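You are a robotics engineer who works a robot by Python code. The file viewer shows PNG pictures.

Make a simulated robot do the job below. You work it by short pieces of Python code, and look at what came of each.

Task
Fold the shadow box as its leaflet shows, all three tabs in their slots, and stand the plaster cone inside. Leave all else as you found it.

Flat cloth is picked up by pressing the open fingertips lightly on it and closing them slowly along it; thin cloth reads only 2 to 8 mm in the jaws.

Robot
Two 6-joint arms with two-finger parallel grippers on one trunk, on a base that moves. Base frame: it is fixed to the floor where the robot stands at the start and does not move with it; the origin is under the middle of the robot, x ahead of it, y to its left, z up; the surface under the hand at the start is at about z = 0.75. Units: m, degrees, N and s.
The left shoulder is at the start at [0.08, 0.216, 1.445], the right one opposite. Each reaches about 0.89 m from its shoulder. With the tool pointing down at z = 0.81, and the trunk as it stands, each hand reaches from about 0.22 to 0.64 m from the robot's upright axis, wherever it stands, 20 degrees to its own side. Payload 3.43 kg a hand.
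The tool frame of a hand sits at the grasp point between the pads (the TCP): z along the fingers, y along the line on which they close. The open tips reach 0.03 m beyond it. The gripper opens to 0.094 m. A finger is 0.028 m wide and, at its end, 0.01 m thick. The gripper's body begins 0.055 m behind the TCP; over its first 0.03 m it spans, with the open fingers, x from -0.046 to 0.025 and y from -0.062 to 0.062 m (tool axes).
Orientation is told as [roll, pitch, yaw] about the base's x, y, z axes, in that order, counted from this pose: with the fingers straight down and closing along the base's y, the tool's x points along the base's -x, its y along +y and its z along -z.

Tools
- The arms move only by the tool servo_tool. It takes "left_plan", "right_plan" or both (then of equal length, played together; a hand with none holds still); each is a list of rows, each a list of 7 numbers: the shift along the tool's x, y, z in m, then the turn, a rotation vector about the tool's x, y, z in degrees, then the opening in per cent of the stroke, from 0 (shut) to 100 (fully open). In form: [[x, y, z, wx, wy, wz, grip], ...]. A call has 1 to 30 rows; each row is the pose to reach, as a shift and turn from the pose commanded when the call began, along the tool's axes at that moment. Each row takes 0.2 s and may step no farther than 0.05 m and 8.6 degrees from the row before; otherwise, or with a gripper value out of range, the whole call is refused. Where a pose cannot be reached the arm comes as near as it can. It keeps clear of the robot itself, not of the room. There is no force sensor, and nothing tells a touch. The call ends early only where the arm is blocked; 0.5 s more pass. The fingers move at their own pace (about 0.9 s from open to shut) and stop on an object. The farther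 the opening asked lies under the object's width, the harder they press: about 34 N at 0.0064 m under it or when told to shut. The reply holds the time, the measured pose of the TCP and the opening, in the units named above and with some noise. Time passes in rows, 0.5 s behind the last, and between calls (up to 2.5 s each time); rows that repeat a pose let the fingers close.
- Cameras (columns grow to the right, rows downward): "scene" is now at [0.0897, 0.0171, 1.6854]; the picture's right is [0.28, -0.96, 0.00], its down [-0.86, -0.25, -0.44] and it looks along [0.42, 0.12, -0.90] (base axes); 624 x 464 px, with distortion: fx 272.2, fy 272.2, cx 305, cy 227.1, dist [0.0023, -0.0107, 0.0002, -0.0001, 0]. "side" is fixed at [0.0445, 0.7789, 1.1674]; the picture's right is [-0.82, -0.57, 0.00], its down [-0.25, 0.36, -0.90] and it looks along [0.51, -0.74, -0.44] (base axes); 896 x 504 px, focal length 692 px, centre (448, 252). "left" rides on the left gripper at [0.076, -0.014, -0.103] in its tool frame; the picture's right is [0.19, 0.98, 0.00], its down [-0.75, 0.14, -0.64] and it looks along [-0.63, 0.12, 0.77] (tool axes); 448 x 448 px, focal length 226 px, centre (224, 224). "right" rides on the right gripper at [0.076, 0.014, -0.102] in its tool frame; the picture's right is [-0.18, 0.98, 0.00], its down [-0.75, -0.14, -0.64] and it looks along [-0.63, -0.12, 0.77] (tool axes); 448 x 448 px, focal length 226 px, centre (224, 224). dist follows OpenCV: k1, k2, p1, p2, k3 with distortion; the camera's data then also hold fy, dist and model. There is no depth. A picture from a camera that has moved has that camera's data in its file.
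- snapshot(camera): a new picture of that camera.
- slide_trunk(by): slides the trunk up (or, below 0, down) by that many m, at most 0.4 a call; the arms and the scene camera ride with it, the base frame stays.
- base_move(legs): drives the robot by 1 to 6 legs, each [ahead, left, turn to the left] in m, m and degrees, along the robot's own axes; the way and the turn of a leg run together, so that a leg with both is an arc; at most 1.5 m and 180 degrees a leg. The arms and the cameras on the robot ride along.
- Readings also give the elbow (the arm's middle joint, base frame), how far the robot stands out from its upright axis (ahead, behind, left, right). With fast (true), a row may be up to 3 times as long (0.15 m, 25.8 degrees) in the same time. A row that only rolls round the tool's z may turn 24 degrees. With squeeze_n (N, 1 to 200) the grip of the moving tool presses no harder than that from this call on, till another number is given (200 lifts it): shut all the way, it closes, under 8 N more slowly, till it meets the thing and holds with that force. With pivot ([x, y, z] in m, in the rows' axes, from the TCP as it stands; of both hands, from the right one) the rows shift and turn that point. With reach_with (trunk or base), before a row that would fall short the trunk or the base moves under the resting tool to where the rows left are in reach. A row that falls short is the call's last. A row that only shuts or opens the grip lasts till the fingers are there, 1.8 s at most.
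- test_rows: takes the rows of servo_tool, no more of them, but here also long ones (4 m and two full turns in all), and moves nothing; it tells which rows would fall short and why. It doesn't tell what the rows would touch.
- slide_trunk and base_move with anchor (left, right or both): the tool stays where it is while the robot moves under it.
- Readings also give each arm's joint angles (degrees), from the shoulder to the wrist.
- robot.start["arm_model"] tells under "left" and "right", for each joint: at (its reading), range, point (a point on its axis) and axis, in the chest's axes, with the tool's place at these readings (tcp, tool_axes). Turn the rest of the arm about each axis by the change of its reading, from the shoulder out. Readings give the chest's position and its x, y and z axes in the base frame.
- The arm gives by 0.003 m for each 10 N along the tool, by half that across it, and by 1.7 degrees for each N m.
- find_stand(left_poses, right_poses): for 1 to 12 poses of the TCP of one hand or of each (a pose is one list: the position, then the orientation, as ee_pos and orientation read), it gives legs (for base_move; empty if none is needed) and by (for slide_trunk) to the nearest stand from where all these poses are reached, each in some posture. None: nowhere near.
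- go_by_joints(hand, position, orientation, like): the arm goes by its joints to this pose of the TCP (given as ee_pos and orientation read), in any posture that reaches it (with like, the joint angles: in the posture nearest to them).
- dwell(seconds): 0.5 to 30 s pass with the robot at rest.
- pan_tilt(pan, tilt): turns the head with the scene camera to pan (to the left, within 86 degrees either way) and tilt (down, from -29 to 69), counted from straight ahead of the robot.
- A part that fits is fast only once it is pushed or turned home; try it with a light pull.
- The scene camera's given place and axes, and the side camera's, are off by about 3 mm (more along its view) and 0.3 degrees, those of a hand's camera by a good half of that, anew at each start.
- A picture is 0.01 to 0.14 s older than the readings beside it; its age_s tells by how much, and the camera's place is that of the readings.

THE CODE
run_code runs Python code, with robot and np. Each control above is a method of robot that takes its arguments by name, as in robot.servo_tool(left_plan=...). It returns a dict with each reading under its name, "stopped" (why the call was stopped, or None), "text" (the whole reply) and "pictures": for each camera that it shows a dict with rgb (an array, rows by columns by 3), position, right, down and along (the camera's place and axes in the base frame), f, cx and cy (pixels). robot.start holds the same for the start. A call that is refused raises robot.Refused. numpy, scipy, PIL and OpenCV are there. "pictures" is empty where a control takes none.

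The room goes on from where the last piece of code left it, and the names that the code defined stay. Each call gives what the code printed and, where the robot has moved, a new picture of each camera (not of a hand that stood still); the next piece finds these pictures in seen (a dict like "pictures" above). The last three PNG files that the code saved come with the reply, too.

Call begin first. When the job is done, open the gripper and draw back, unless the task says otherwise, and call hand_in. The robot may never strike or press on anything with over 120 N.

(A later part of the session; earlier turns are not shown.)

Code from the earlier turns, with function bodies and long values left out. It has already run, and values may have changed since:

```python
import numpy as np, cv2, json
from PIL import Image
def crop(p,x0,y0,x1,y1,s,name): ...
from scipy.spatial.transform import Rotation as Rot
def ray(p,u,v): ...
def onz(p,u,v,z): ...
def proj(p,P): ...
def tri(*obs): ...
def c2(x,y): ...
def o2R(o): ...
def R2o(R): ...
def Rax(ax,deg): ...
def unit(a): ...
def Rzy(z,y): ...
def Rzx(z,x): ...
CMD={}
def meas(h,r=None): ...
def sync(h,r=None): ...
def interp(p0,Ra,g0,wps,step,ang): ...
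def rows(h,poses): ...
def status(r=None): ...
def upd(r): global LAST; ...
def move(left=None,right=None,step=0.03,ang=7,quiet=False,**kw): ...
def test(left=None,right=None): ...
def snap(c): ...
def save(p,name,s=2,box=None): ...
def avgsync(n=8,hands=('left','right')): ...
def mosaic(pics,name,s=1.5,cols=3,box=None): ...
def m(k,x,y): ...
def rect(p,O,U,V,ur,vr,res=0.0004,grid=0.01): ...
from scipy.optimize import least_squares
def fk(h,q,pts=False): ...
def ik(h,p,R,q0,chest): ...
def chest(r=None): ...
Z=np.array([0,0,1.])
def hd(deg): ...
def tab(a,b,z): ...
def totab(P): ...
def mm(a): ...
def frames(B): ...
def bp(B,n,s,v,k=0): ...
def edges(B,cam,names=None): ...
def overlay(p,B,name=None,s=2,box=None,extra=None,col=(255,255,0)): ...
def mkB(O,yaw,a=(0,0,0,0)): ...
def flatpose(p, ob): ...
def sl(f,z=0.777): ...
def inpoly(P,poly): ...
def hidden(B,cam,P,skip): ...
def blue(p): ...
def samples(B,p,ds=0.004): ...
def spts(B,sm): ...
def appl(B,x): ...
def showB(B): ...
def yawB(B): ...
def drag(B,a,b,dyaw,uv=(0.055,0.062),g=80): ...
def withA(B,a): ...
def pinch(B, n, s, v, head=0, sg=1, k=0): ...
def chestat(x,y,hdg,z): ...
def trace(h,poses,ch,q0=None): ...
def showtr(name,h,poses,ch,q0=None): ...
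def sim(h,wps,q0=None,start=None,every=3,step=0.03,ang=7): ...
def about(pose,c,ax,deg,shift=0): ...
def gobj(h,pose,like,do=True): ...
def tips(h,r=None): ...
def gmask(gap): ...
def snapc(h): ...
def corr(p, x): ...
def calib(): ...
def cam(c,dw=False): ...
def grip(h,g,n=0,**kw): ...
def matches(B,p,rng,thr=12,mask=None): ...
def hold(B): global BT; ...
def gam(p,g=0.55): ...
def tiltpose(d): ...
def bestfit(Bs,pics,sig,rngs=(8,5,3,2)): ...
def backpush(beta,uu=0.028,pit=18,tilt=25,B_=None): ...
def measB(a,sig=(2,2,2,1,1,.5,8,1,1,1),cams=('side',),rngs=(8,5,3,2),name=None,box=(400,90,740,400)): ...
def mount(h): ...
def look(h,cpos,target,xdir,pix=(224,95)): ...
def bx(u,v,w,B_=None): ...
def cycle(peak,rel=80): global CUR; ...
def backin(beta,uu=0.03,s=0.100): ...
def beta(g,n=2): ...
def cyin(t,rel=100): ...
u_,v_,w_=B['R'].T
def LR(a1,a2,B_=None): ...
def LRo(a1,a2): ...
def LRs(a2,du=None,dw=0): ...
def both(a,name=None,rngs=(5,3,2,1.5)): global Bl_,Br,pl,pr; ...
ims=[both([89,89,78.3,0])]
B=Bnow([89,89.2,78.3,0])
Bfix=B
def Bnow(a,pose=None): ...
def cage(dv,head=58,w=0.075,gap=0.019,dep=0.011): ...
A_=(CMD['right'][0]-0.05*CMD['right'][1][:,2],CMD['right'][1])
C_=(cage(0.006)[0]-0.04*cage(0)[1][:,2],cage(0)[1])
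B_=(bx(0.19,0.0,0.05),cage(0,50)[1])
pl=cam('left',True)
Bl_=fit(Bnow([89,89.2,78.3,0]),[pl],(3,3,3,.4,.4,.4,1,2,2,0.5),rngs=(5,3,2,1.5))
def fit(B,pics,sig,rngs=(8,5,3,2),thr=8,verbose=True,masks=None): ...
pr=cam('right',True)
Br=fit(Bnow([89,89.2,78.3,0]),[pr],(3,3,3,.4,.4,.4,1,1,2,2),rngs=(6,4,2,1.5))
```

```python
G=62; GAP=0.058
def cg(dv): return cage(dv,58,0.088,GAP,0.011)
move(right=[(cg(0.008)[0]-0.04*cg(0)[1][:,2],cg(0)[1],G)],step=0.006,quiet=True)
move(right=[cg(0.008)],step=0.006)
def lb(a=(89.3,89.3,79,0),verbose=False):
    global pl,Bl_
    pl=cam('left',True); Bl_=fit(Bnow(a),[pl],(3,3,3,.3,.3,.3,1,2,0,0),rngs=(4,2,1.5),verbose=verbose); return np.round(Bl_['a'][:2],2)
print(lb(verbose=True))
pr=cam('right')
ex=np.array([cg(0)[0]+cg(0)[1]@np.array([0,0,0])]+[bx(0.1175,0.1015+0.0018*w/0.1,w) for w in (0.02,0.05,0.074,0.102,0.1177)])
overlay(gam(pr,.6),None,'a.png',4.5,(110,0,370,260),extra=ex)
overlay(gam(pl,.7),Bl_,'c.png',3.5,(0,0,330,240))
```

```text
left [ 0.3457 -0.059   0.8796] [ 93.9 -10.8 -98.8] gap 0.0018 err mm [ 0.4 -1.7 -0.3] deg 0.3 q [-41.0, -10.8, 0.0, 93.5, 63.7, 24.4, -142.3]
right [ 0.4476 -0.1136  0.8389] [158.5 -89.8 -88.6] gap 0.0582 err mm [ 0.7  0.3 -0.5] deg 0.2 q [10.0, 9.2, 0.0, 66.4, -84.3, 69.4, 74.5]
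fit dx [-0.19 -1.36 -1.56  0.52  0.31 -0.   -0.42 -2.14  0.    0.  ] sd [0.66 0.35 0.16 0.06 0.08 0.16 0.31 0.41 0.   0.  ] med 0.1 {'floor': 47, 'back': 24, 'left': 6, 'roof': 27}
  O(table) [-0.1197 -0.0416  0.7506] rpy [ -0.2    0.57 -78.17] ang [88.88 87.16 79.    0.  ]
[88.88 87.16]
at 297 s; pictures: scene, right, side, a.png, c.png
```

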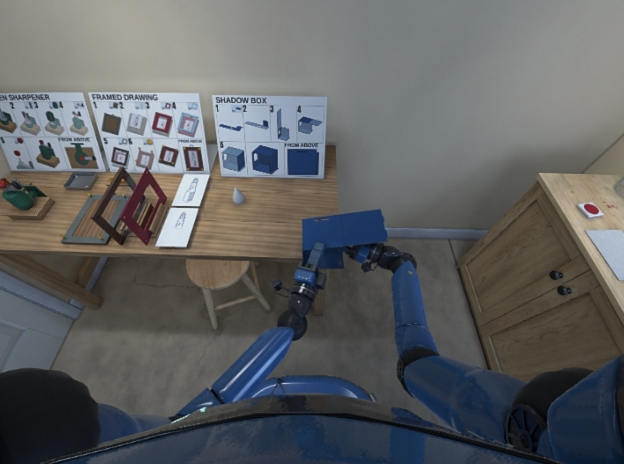

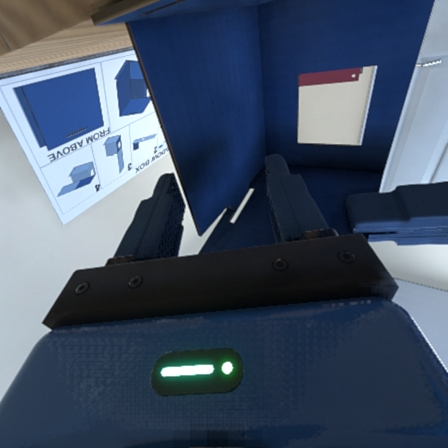

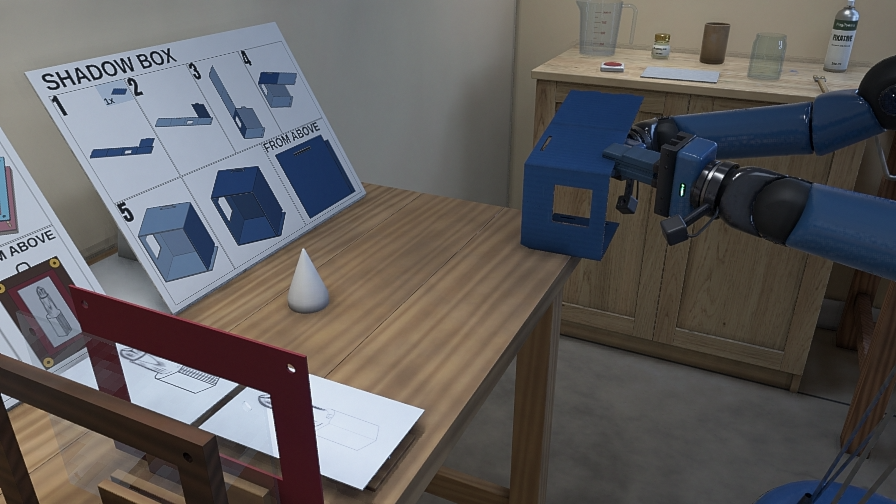

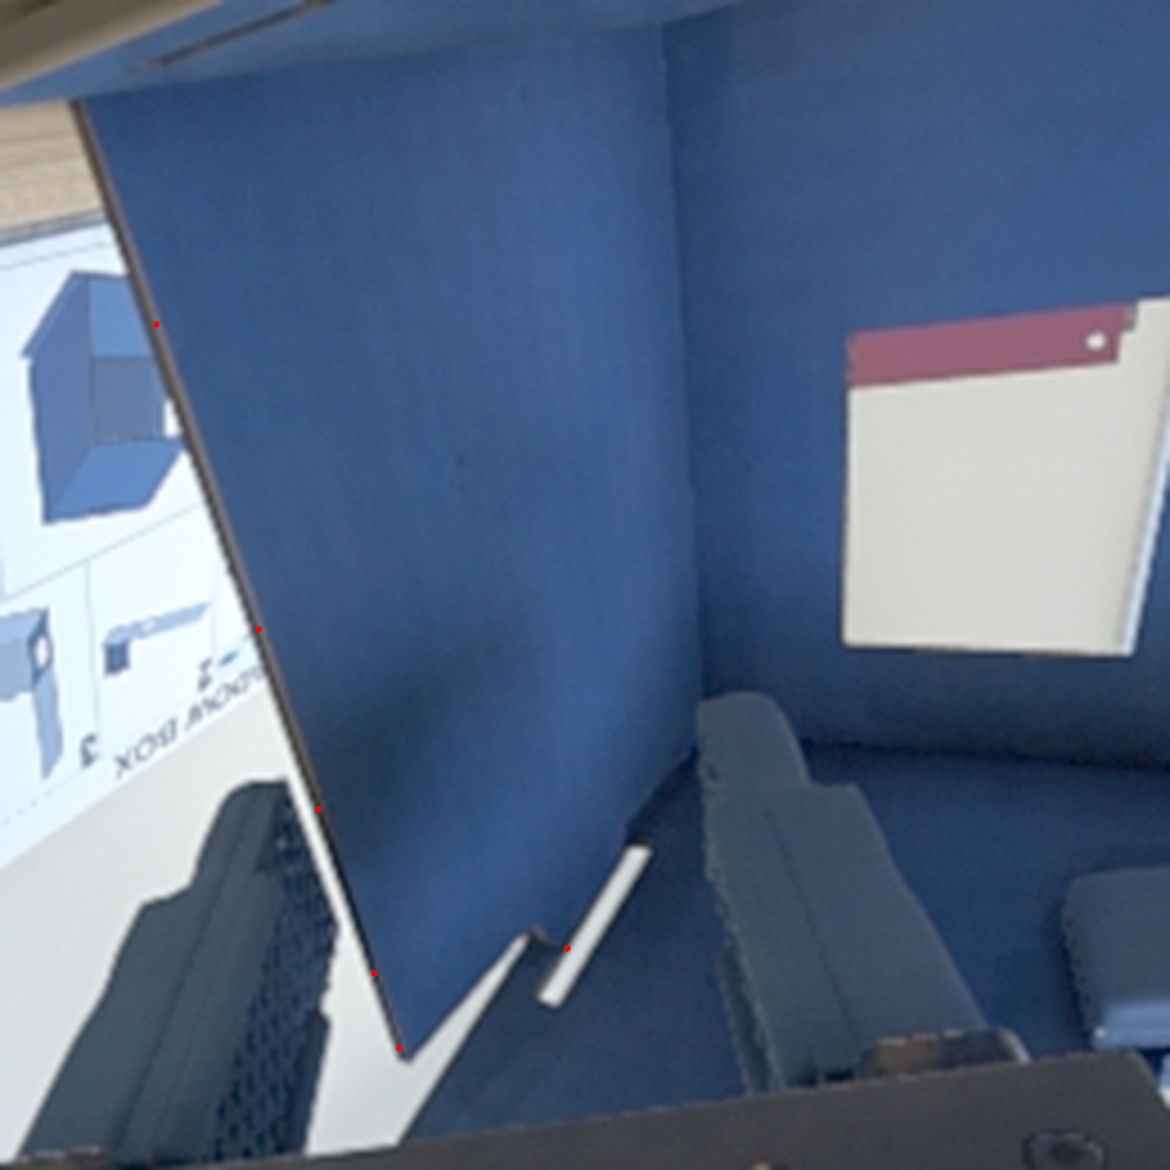

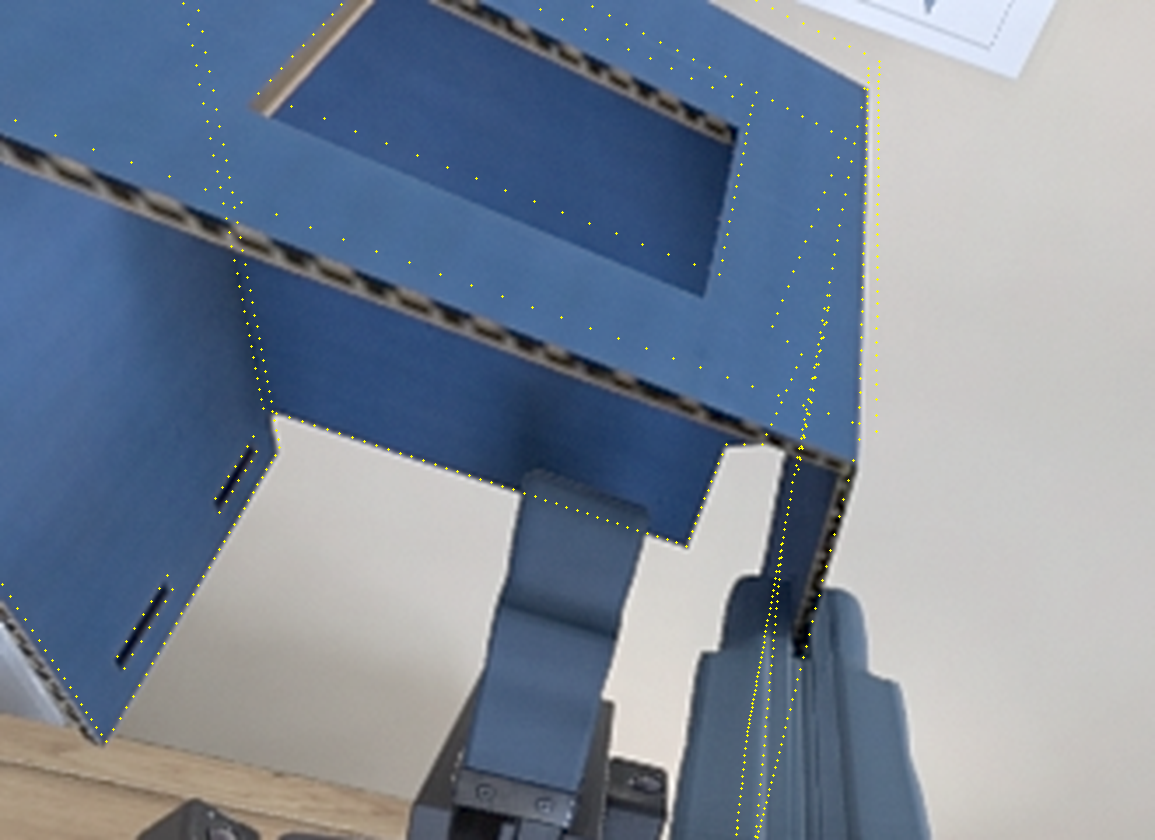

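```python
BLk=None
def lb(verbose=False,rngs=(6,3,2,1.5)):
    global pl,Bl_,BLk
    pl=cam('left',True)
    if BLk is None:
        Bg=appl(Bnow([88.9,89.4,79,0]),np.r_[-1.96,-1.68,-1.7,0.1,0.16,-0.04,0,0,0,0]); rngs=(9,6,3,2,1.5)
    else:
        p0,R0_=BLk[1]; p1,R1=pl['position'],np.stack([pl['right'],pl['down'],pl['along']],1); Q=R1@R0_.T
        Bg={'O':p1+Q@(BLk[0]['O']-p0),'R':Q@BLk[0]['R'],'a':BLk[0]['a']}
    pl['mask']=pl['mask']&LM
    Bl_=fit(Bg,[pl],(3,3,3,1,1,1,1.5,2,0,0),rngs=rngs,verbose=verbose)
    BLk=(Bl_,(pl['position'],np.stack([pl['right'],pl['down'],pl['along']],1)))
    return np.round(Bl_['a'][:2],2)
LM=np.ones((448,448),bool); LM[128:,212:]=False; LM[128:,143:189]=False
print(lb(True))
def rz(): 
    global pr
    pr=cam('right'); return {'rgb':np.array(Image.fromarray(gam(pr,.55)['rgb']).crop((165,165,275,250)))}
ims=[rz()]
move(left=[LRs(81.6)],ang=0.7,quiet=True); print(lb()); ims.append(rz())
for dv in (0.005,0.004,0.0033,0.0026):
    move(right=[cg(dv)],step=0.001,quiet=True); a=lb(); print(dv,a,np.round((meas('right')[0]-CMD['right'][0])@v_*1000,1)); ims.append(rz())
    if a[0]>89.6: break
mosaic(ims,'a.png',4.7,3); overlay(gam(pl,.7),Bl_,'c.png',3.5,(0,0,330,240))
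```

```text
fit dx [-0.03  0.65 -0.1  -0.06  0.02  0.06 -0.72  0.41  0.    0.  ] sd [0.19 0.16 0.07 0.05 0.08 0.05 0.37 0.14 0.   0.  ] med 0.19 {'floor': 58, 'back': 20, 'left': 80}
  O(table) [-0.1203 -0.0433  0.7498] rpy [ -0.17   0.08 -78.15] ang [88.18 89.81 79.    0.  ]
[88.18 89.81]
[88.15 89.53]
0.005 [88.13 89.55] -0.9
0.004 [88.17 89.53] -0.5
0.0033 [88.19 89.52] 0.3
0.0026 [88.25 89.55] 0.0
at 303 s; pictures: scene, right, side, a.png, c.png
```

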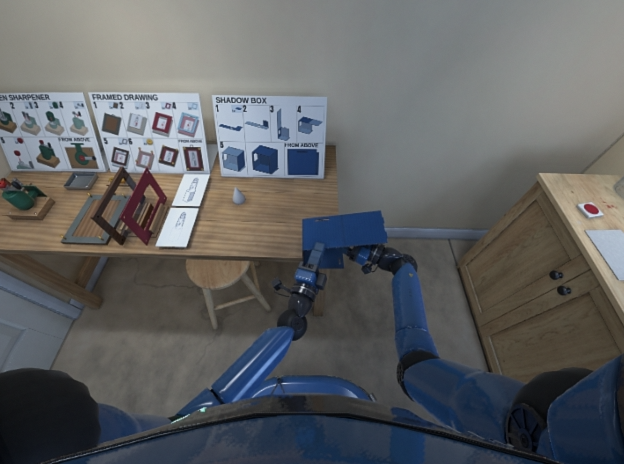

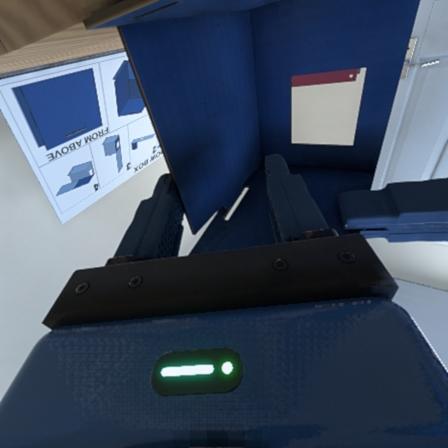

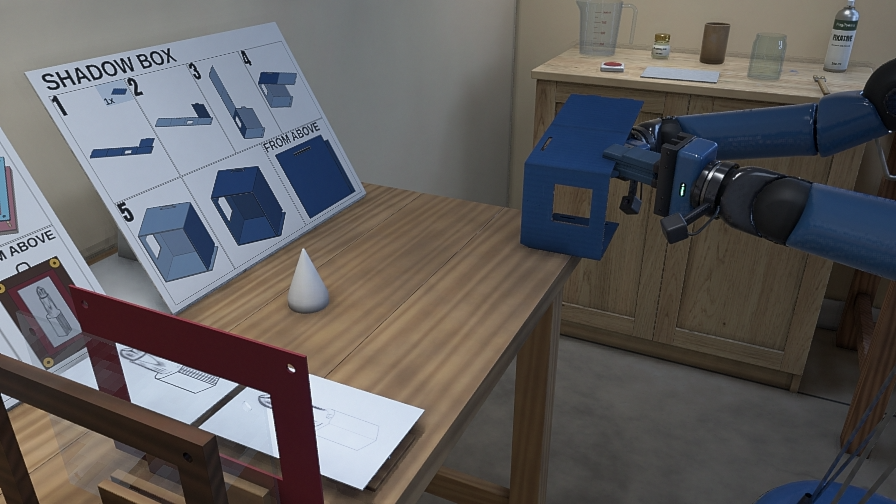

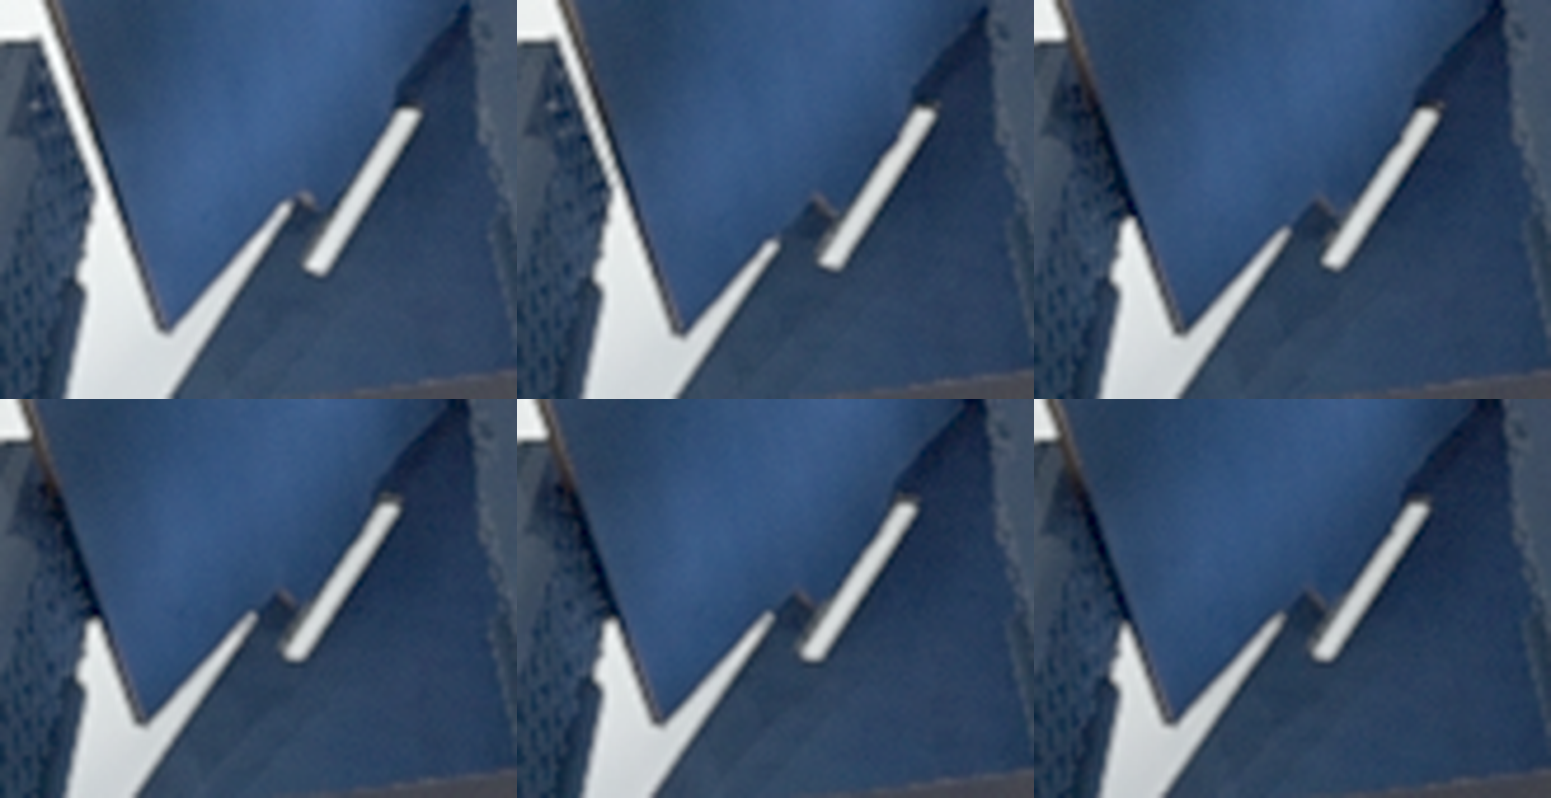

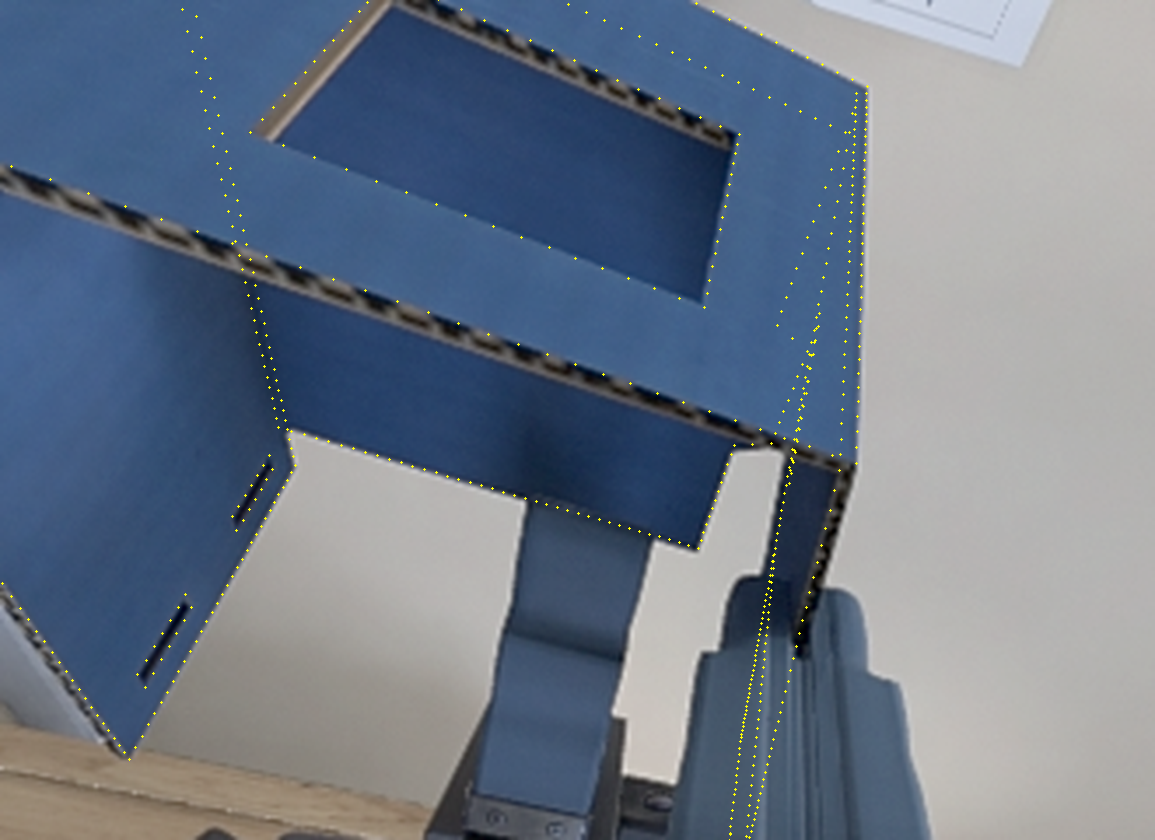

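```python
ims=[]
for dv in np.arange(0.002,-0.0031,-0.0005):
    move(right=[cg(dv)],step=0.001,quiet=True); a=lb(); print(round(dv,4),a,np.round((meas('right')[0]-CMD['right'][0])@v_*1000,1),np.round(Rot.from_matrix(Bl_['R']).as_euler('xyz',degrees=True),2)); ims.append(rz())
    if a[0]>88.95: break
mosaic(ims[-6:],'a.png',4.7,3); overlay(gam(pl,.7),Bl_,'c.png',3.5,(0,0,330,240))
```

```text
0.002 [88.28 89.55] -1.9 [  0.16   0.45 -78.19]
0.0015 [88.38 89.59] -1.9 [  0.26   0.47 -78.24]
0.001 [88.32 89.62] -1.4 [  0.15   0.47 -78.31]
0.0005 [88.39 89.62] 0.2 [  0.25   0.56 -78.31]
0.0 [89.33 90.08] -1.1 [ -0.1   -0.02 -78.3 ]
at 308 s; pictures: scene, right, side, a.png, c.png
```

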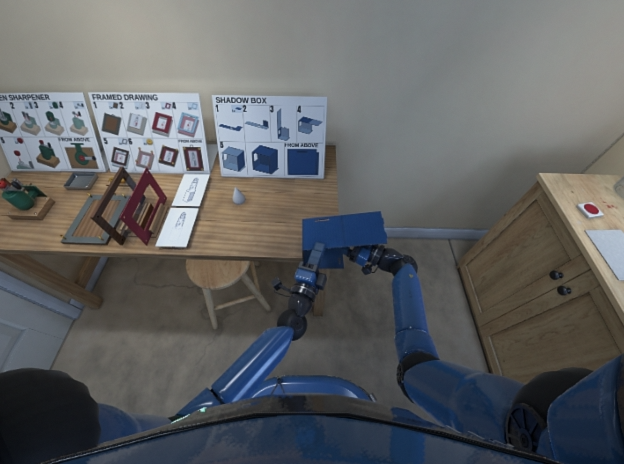

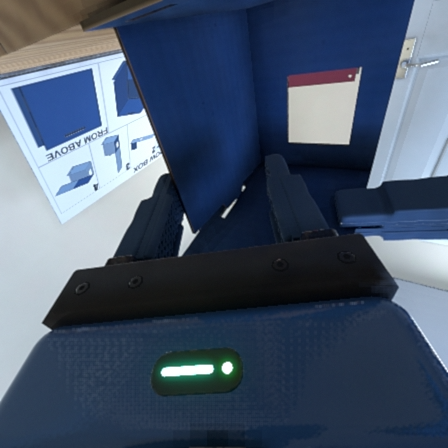

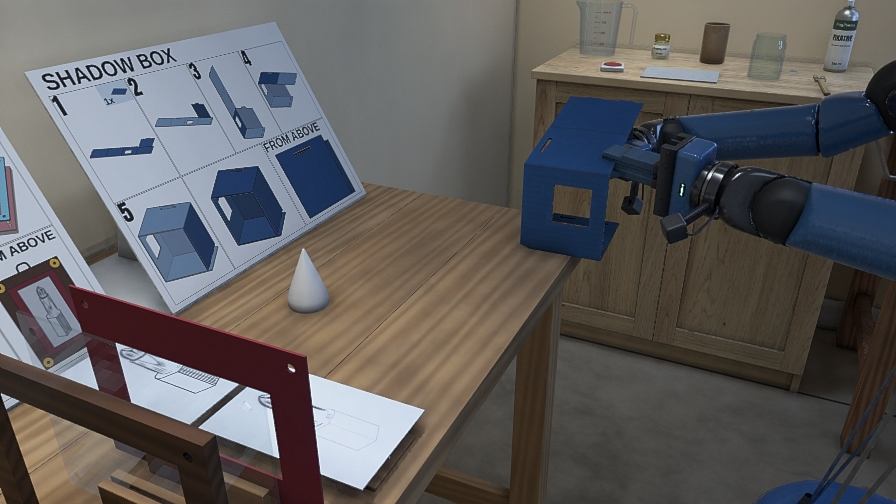

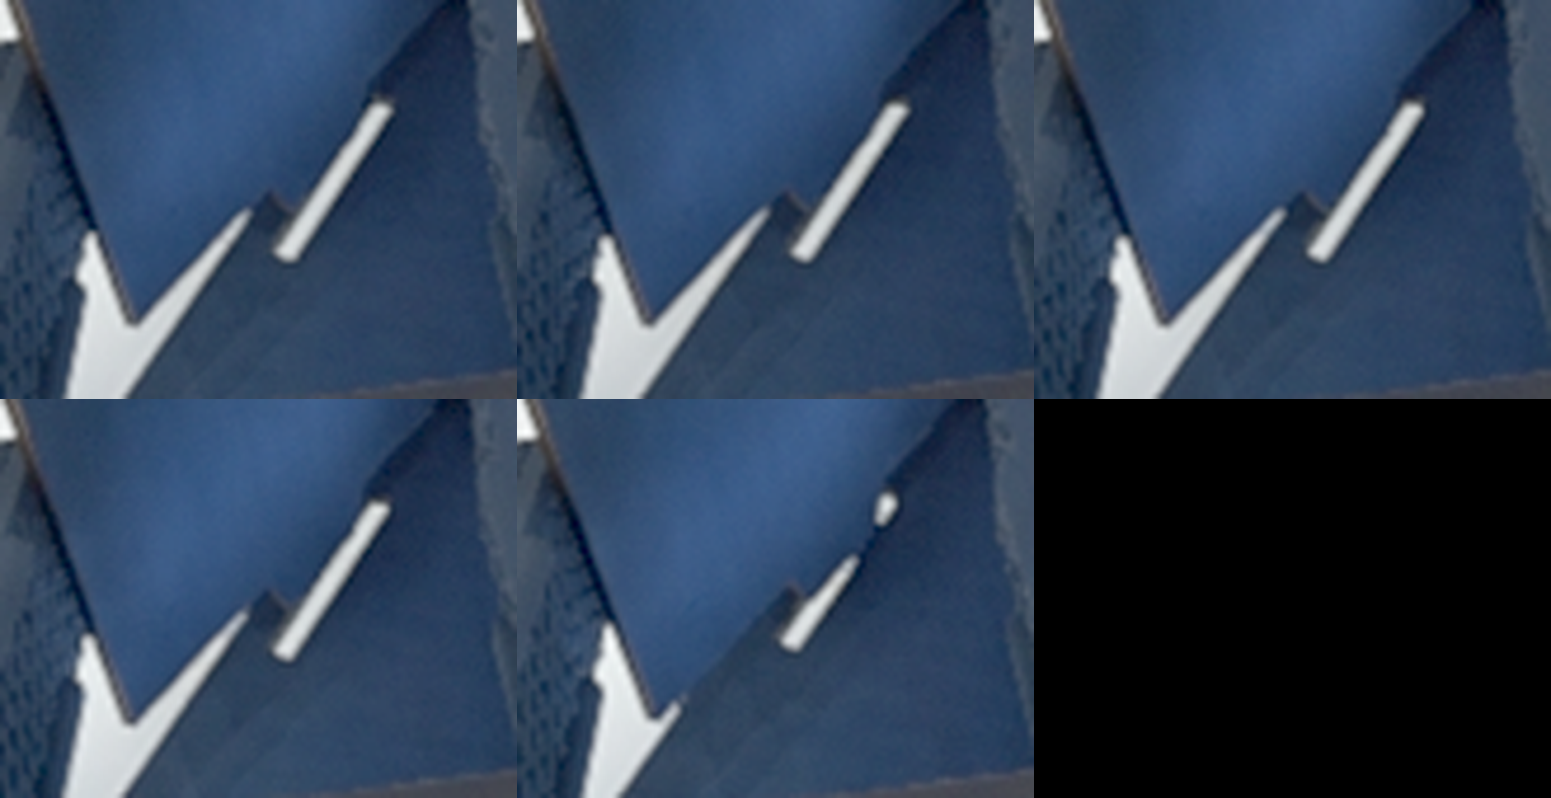

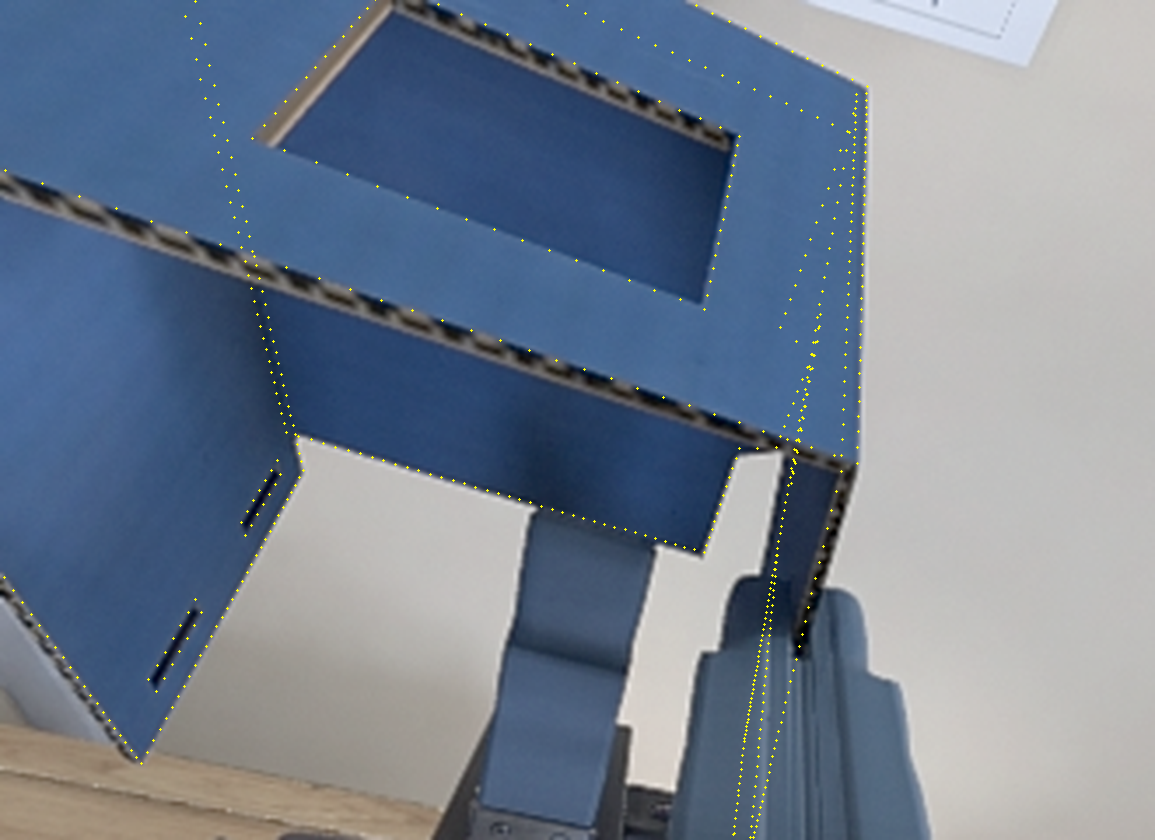

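```python
move(left=[LRs(83)],right=[cg(0.001)],ang=0.5,step=0.001,quiet=True); print(lb()); ims=[rz()]
move(right=[cg(0.007)],step=0.002,quiet=True)
out=(cg(0.007)[0]-0.045*cg(0)[1][:,2]-0.03*Z,cg(0)[1])
move(right=[(cg(0.007)[0]-0.012*Z,None),out],step=0.006,quiet=True)
for a2 in (84.5,86,87):
    move(left=[LRs(a2)],ang=0.5,quiet=True); print(a2,lb(),np.round((meas('left')[0]-CMD['left'][0])@B['R']*1000,1),np.round(np.degrees(Rot.from_matrix(meas('left')[1]@CMD['left'][1].T).as_rotvec())@B['R'],2))
pr=cam('right'); save(gam(pr,.55),'a.png',3,(0,0,448,300))
ps=cam('side'); save(gam(ps,.7),'b.png',6,(500,90,690,270))
B2=fit(Bnow([90,89.7,86.5,0]),[ps],(1,1,1,.2,.2,.3,0,1,2,2),rngs=(4,3,2))
save(gam(pl,.7),'c.png',3.5,(0,0,330,240))
```

```text
[89.6  90.17]
84.5 [89.73 91.  ] [ 1.3 -0.2  0.5] [ 0.11 -0.11  0.09]
86 [89.52 90.98] [-0.6 -0.1  0.1] [ 0.03 -0.09  0.13]
87 [89.53 91.  ] [-0.5  0.2  0.6] [ 0.19 -0.08  0.02]
fit dx [ 1.26  1.46 -1.55  0.15 -0.09 -0.03  0.    1.05 -1.21  0.39] sd [0.27 0.56 0.28 0.09 0.07 0.06 0.   0.32 0.35 0.35] med 0.08 {'floor': 76, 'back': 18, 'left': 115, 'roof': 68, 'right': 82}
  O(table) [-0.1223 -0.0397  0.7499] rpy [  0.12   0.13 -78.2 ] ang [90.   90.75 85.29  0.39]
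at 317 s; pictures: scene, right, left, side, a.png, b.png, c.png
```

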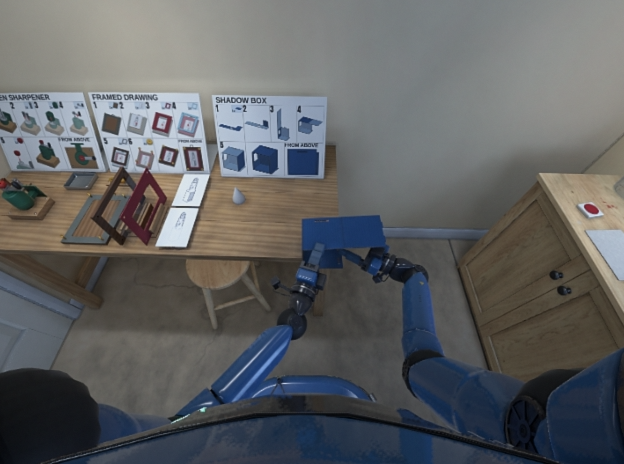

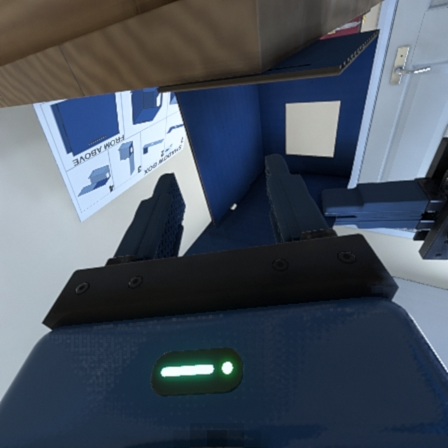

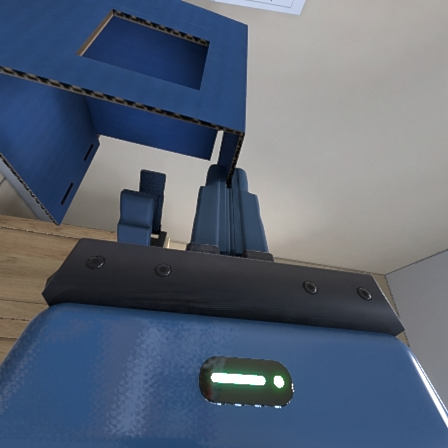

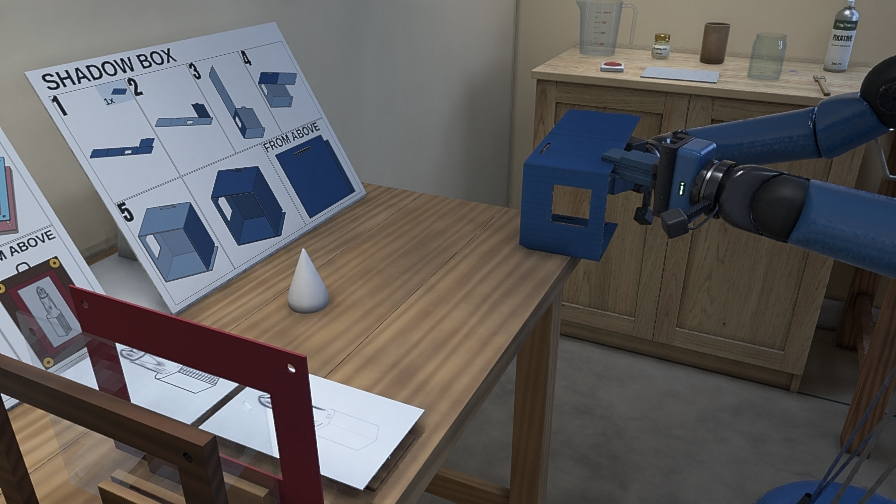

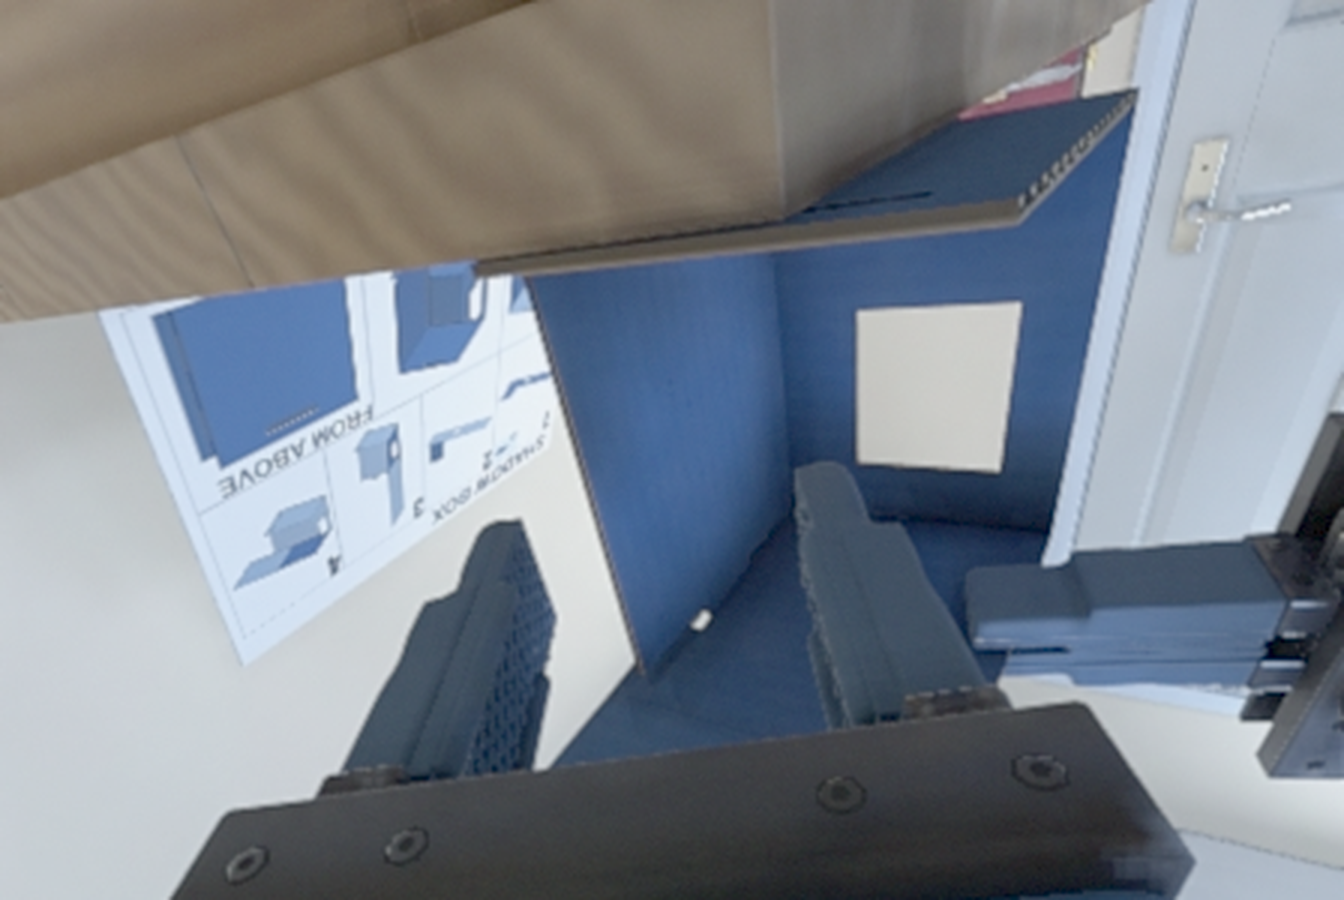

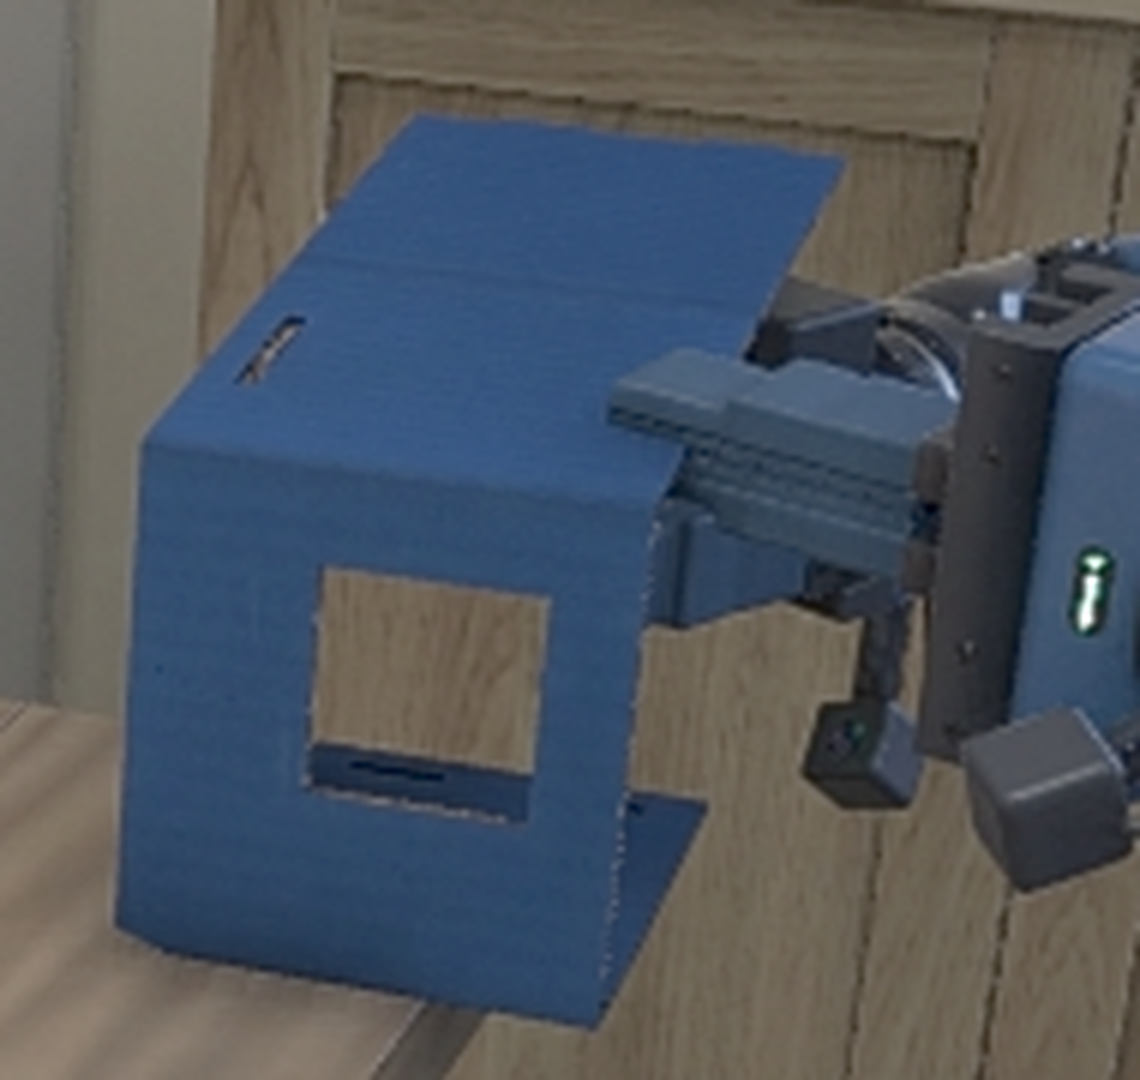

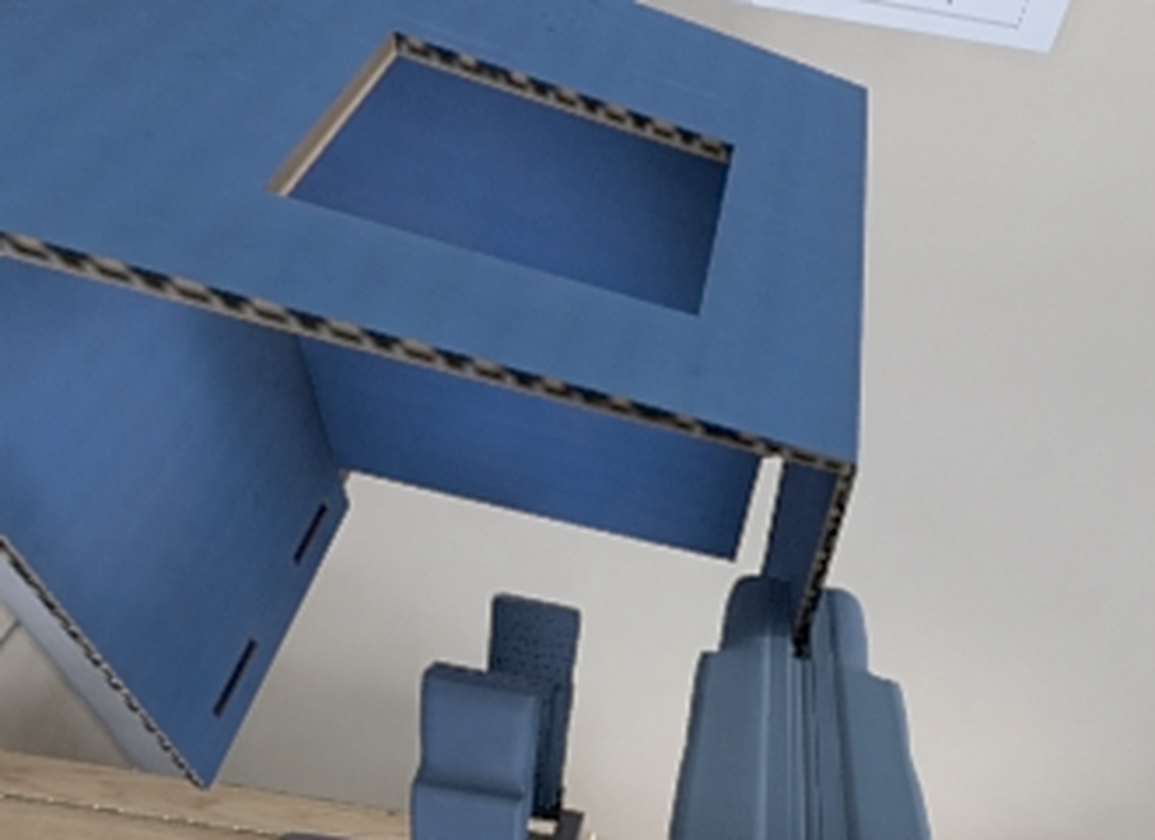

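```python
Bc=mkB(tab(-0.1222,-0.0412,0.7514),-78.2,[90,90.7,85.4,0]); Bfix=Bc
zp=unit(-0.54*u_+0.77*v_-0.34*w_); RP=Rzx(zp,Z)
TIP=np.array([[x_,y_,0.028] for x_ in (-0.012,0.012) for y_ in (-0.008,0.008)])
def wallpush(a3,s=0.085,v=0.028,B_=None,gap=0.0):
    B_=B_ or Bc
    o,a,b,c=frames(withA(B_,list(B_['a'][:3])+[a3]))['right']
    T=TIP@RP.T; cen=RP@np.array([0,0,0.028]); d=((T-cen)@c).max()+0.002
    return o+s*a+v*b-(0.0015+d+gap)*c-cen,RP
cur=CMD['right']
w1=(bx(0.215,-0.07,0.05),cur[1]); z1=hd(11.8+40)
w2=(bx(0.225,-0.08,0.08),Rzx(z1,np.cross(z1,Z))); w3=(bx(0.225,-0.07,0.15),RP); w4=wallpush(0,gap=0.02)
print(w2[1][:,0]@u_)
path=[w1,w2,w3,w4]+[wallpush(a) for a in range(0,96,8)]
q=sim('right',path,every=4); test(right=path)
```

```text
0.766380900901287
right err 0.0 max step 7.0 [[26, 0, 71, -88, 85, 71], [35, -7, 79, -92, 91, 60], [36, -11, 86, -93, 86, 37], [36, -14, 90, -91, 81, 12], [37, -17, 92, -87, 78, -15], [36, -17, 101, -95, 78, -32], [35, -19, 110, -104, 77, -50], [32, -20, 119, -113, 73, -68], [22, -10, 117, -121, 67, -61], [22, -10, 107, -116, 63, -71], [18, -11, 100, -113, 56, -77], [9, -12, 96, -112, 46, -78]]
right hand would fall short: row 2, 3 (row 2: the arm would meet the robot's body; short by 0.005 m and 14.0 degrees; another posture of the arm reaches the last pose; with reach_with the robot looks for a place from which the rows are in reach)
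at 317 s; pictures: scene, side
```

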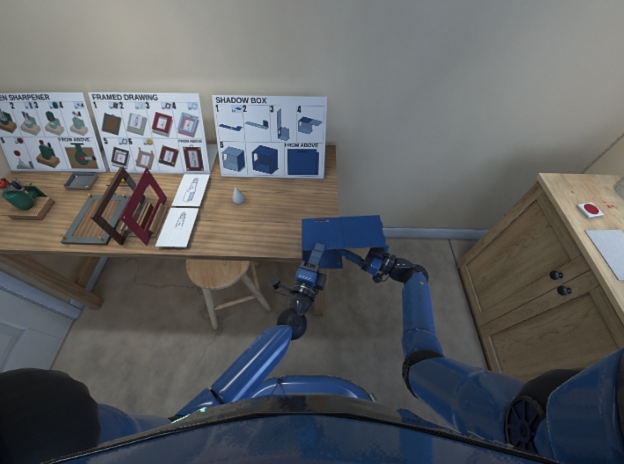

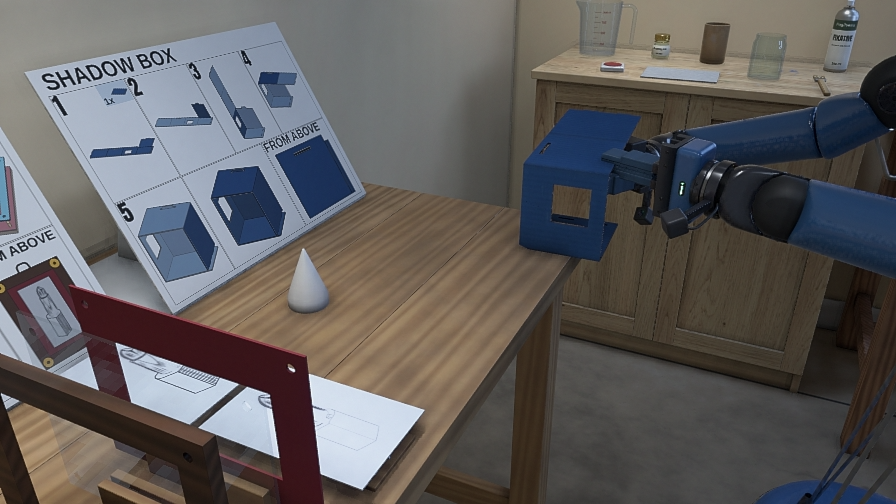

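```python
zp=unit(-0.50*u_+0.80*v_-0.34*w_); RP=Rzx(zp,-Z)
w1=(bx(0.175,-0.02,0.05),Rzx(hd(11.8+45),-Z),0); w2=(bx(0.19,-0.047,0.06),Rzx(hd(11.8+28),-Z)); w3=(bx(0.20,-0.047,0.165),RP); w4=wallpush(0,gap=0.018)
path=[w1,w2,w3,w4]+[wallpush(a) for a in range(0,96,8)]
q=sim('right',path,every=3); test(right=path)
print((CMD['right'][0]-B['O'])@B['R'])
```

```text
right err 0.0 max step 14.5 [[21, -8, 78, -82, 68, 69], [19, -19, 90, -73, 50, 64], [21, -22, 116, -111, 56, 106], [20, -11, 118, -123, 63, 121], [21, -12, 111, -119, 60, 113], [19, -12, 105, -116, 56, 107], [15, -13, 100, -114, 49, 104], [8, -13, 97, -113, 41, 104]]
every row is in reach
[0.1564 0.05   0.058 ]
at 317 s; pictures: scene, side
```

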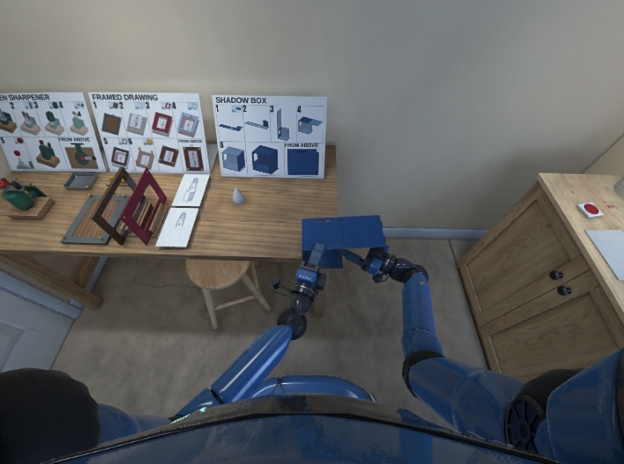

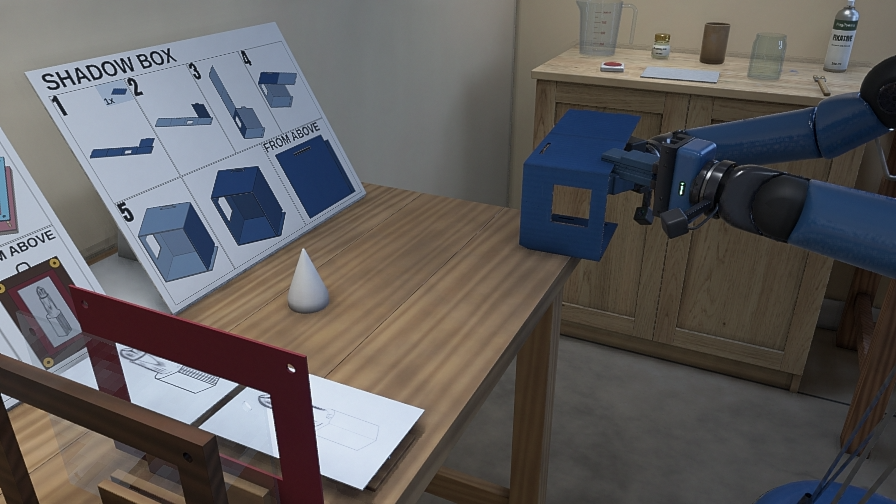

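```python
move(right=[w1,w2,w3],step=0.02,ang=6,quiet=True); move(right=[w4],step=0.012,quiet=True)
pr=cam('right'); overlay(gam(pr,.6),Bc,'a.png',2.5,(0,0,448,280))
move(right=[wallpush(0,gap=0.006),wallpush(0)]+[wallpush(a) for a in np.arange(2.5,70.1,2.5)],step=0.006)
LM=np.ones((448,448),bool); LM[128:,212:]=False
pl=cam('left',True); overlay(gam(pl,.7),None,'c.png',3.5,(0,0,330,260))
pr=cam('right'); overlay(gam(pr,.6),withA(Bc,[90,90.7,85.4,70]),'b.png',3,(0,0,448,280))
```

```text
left [ 0.3466 -0.0575  0.8744] [ 91.2  -3.1 -98.2] gap 0.0018 err mm [1.1 0.6 0.1] deg 0.2 q [-40.8, -10.9, 0.0, 94.3, 70.9, 22.7, -156.7]
right [ 0.3918 -0.1895  0.8161] [ -0.1 -70.4  43.8] gap 0.0002 err mm [ 0.1 -1.4 -0.2] deg 0.3 q [13.0, -13.1, 0.0, 99.0, -113.4, 47.0, 103.3]
at 328 s; pictures: scene, right, side, a.png, c.png, b.png
```

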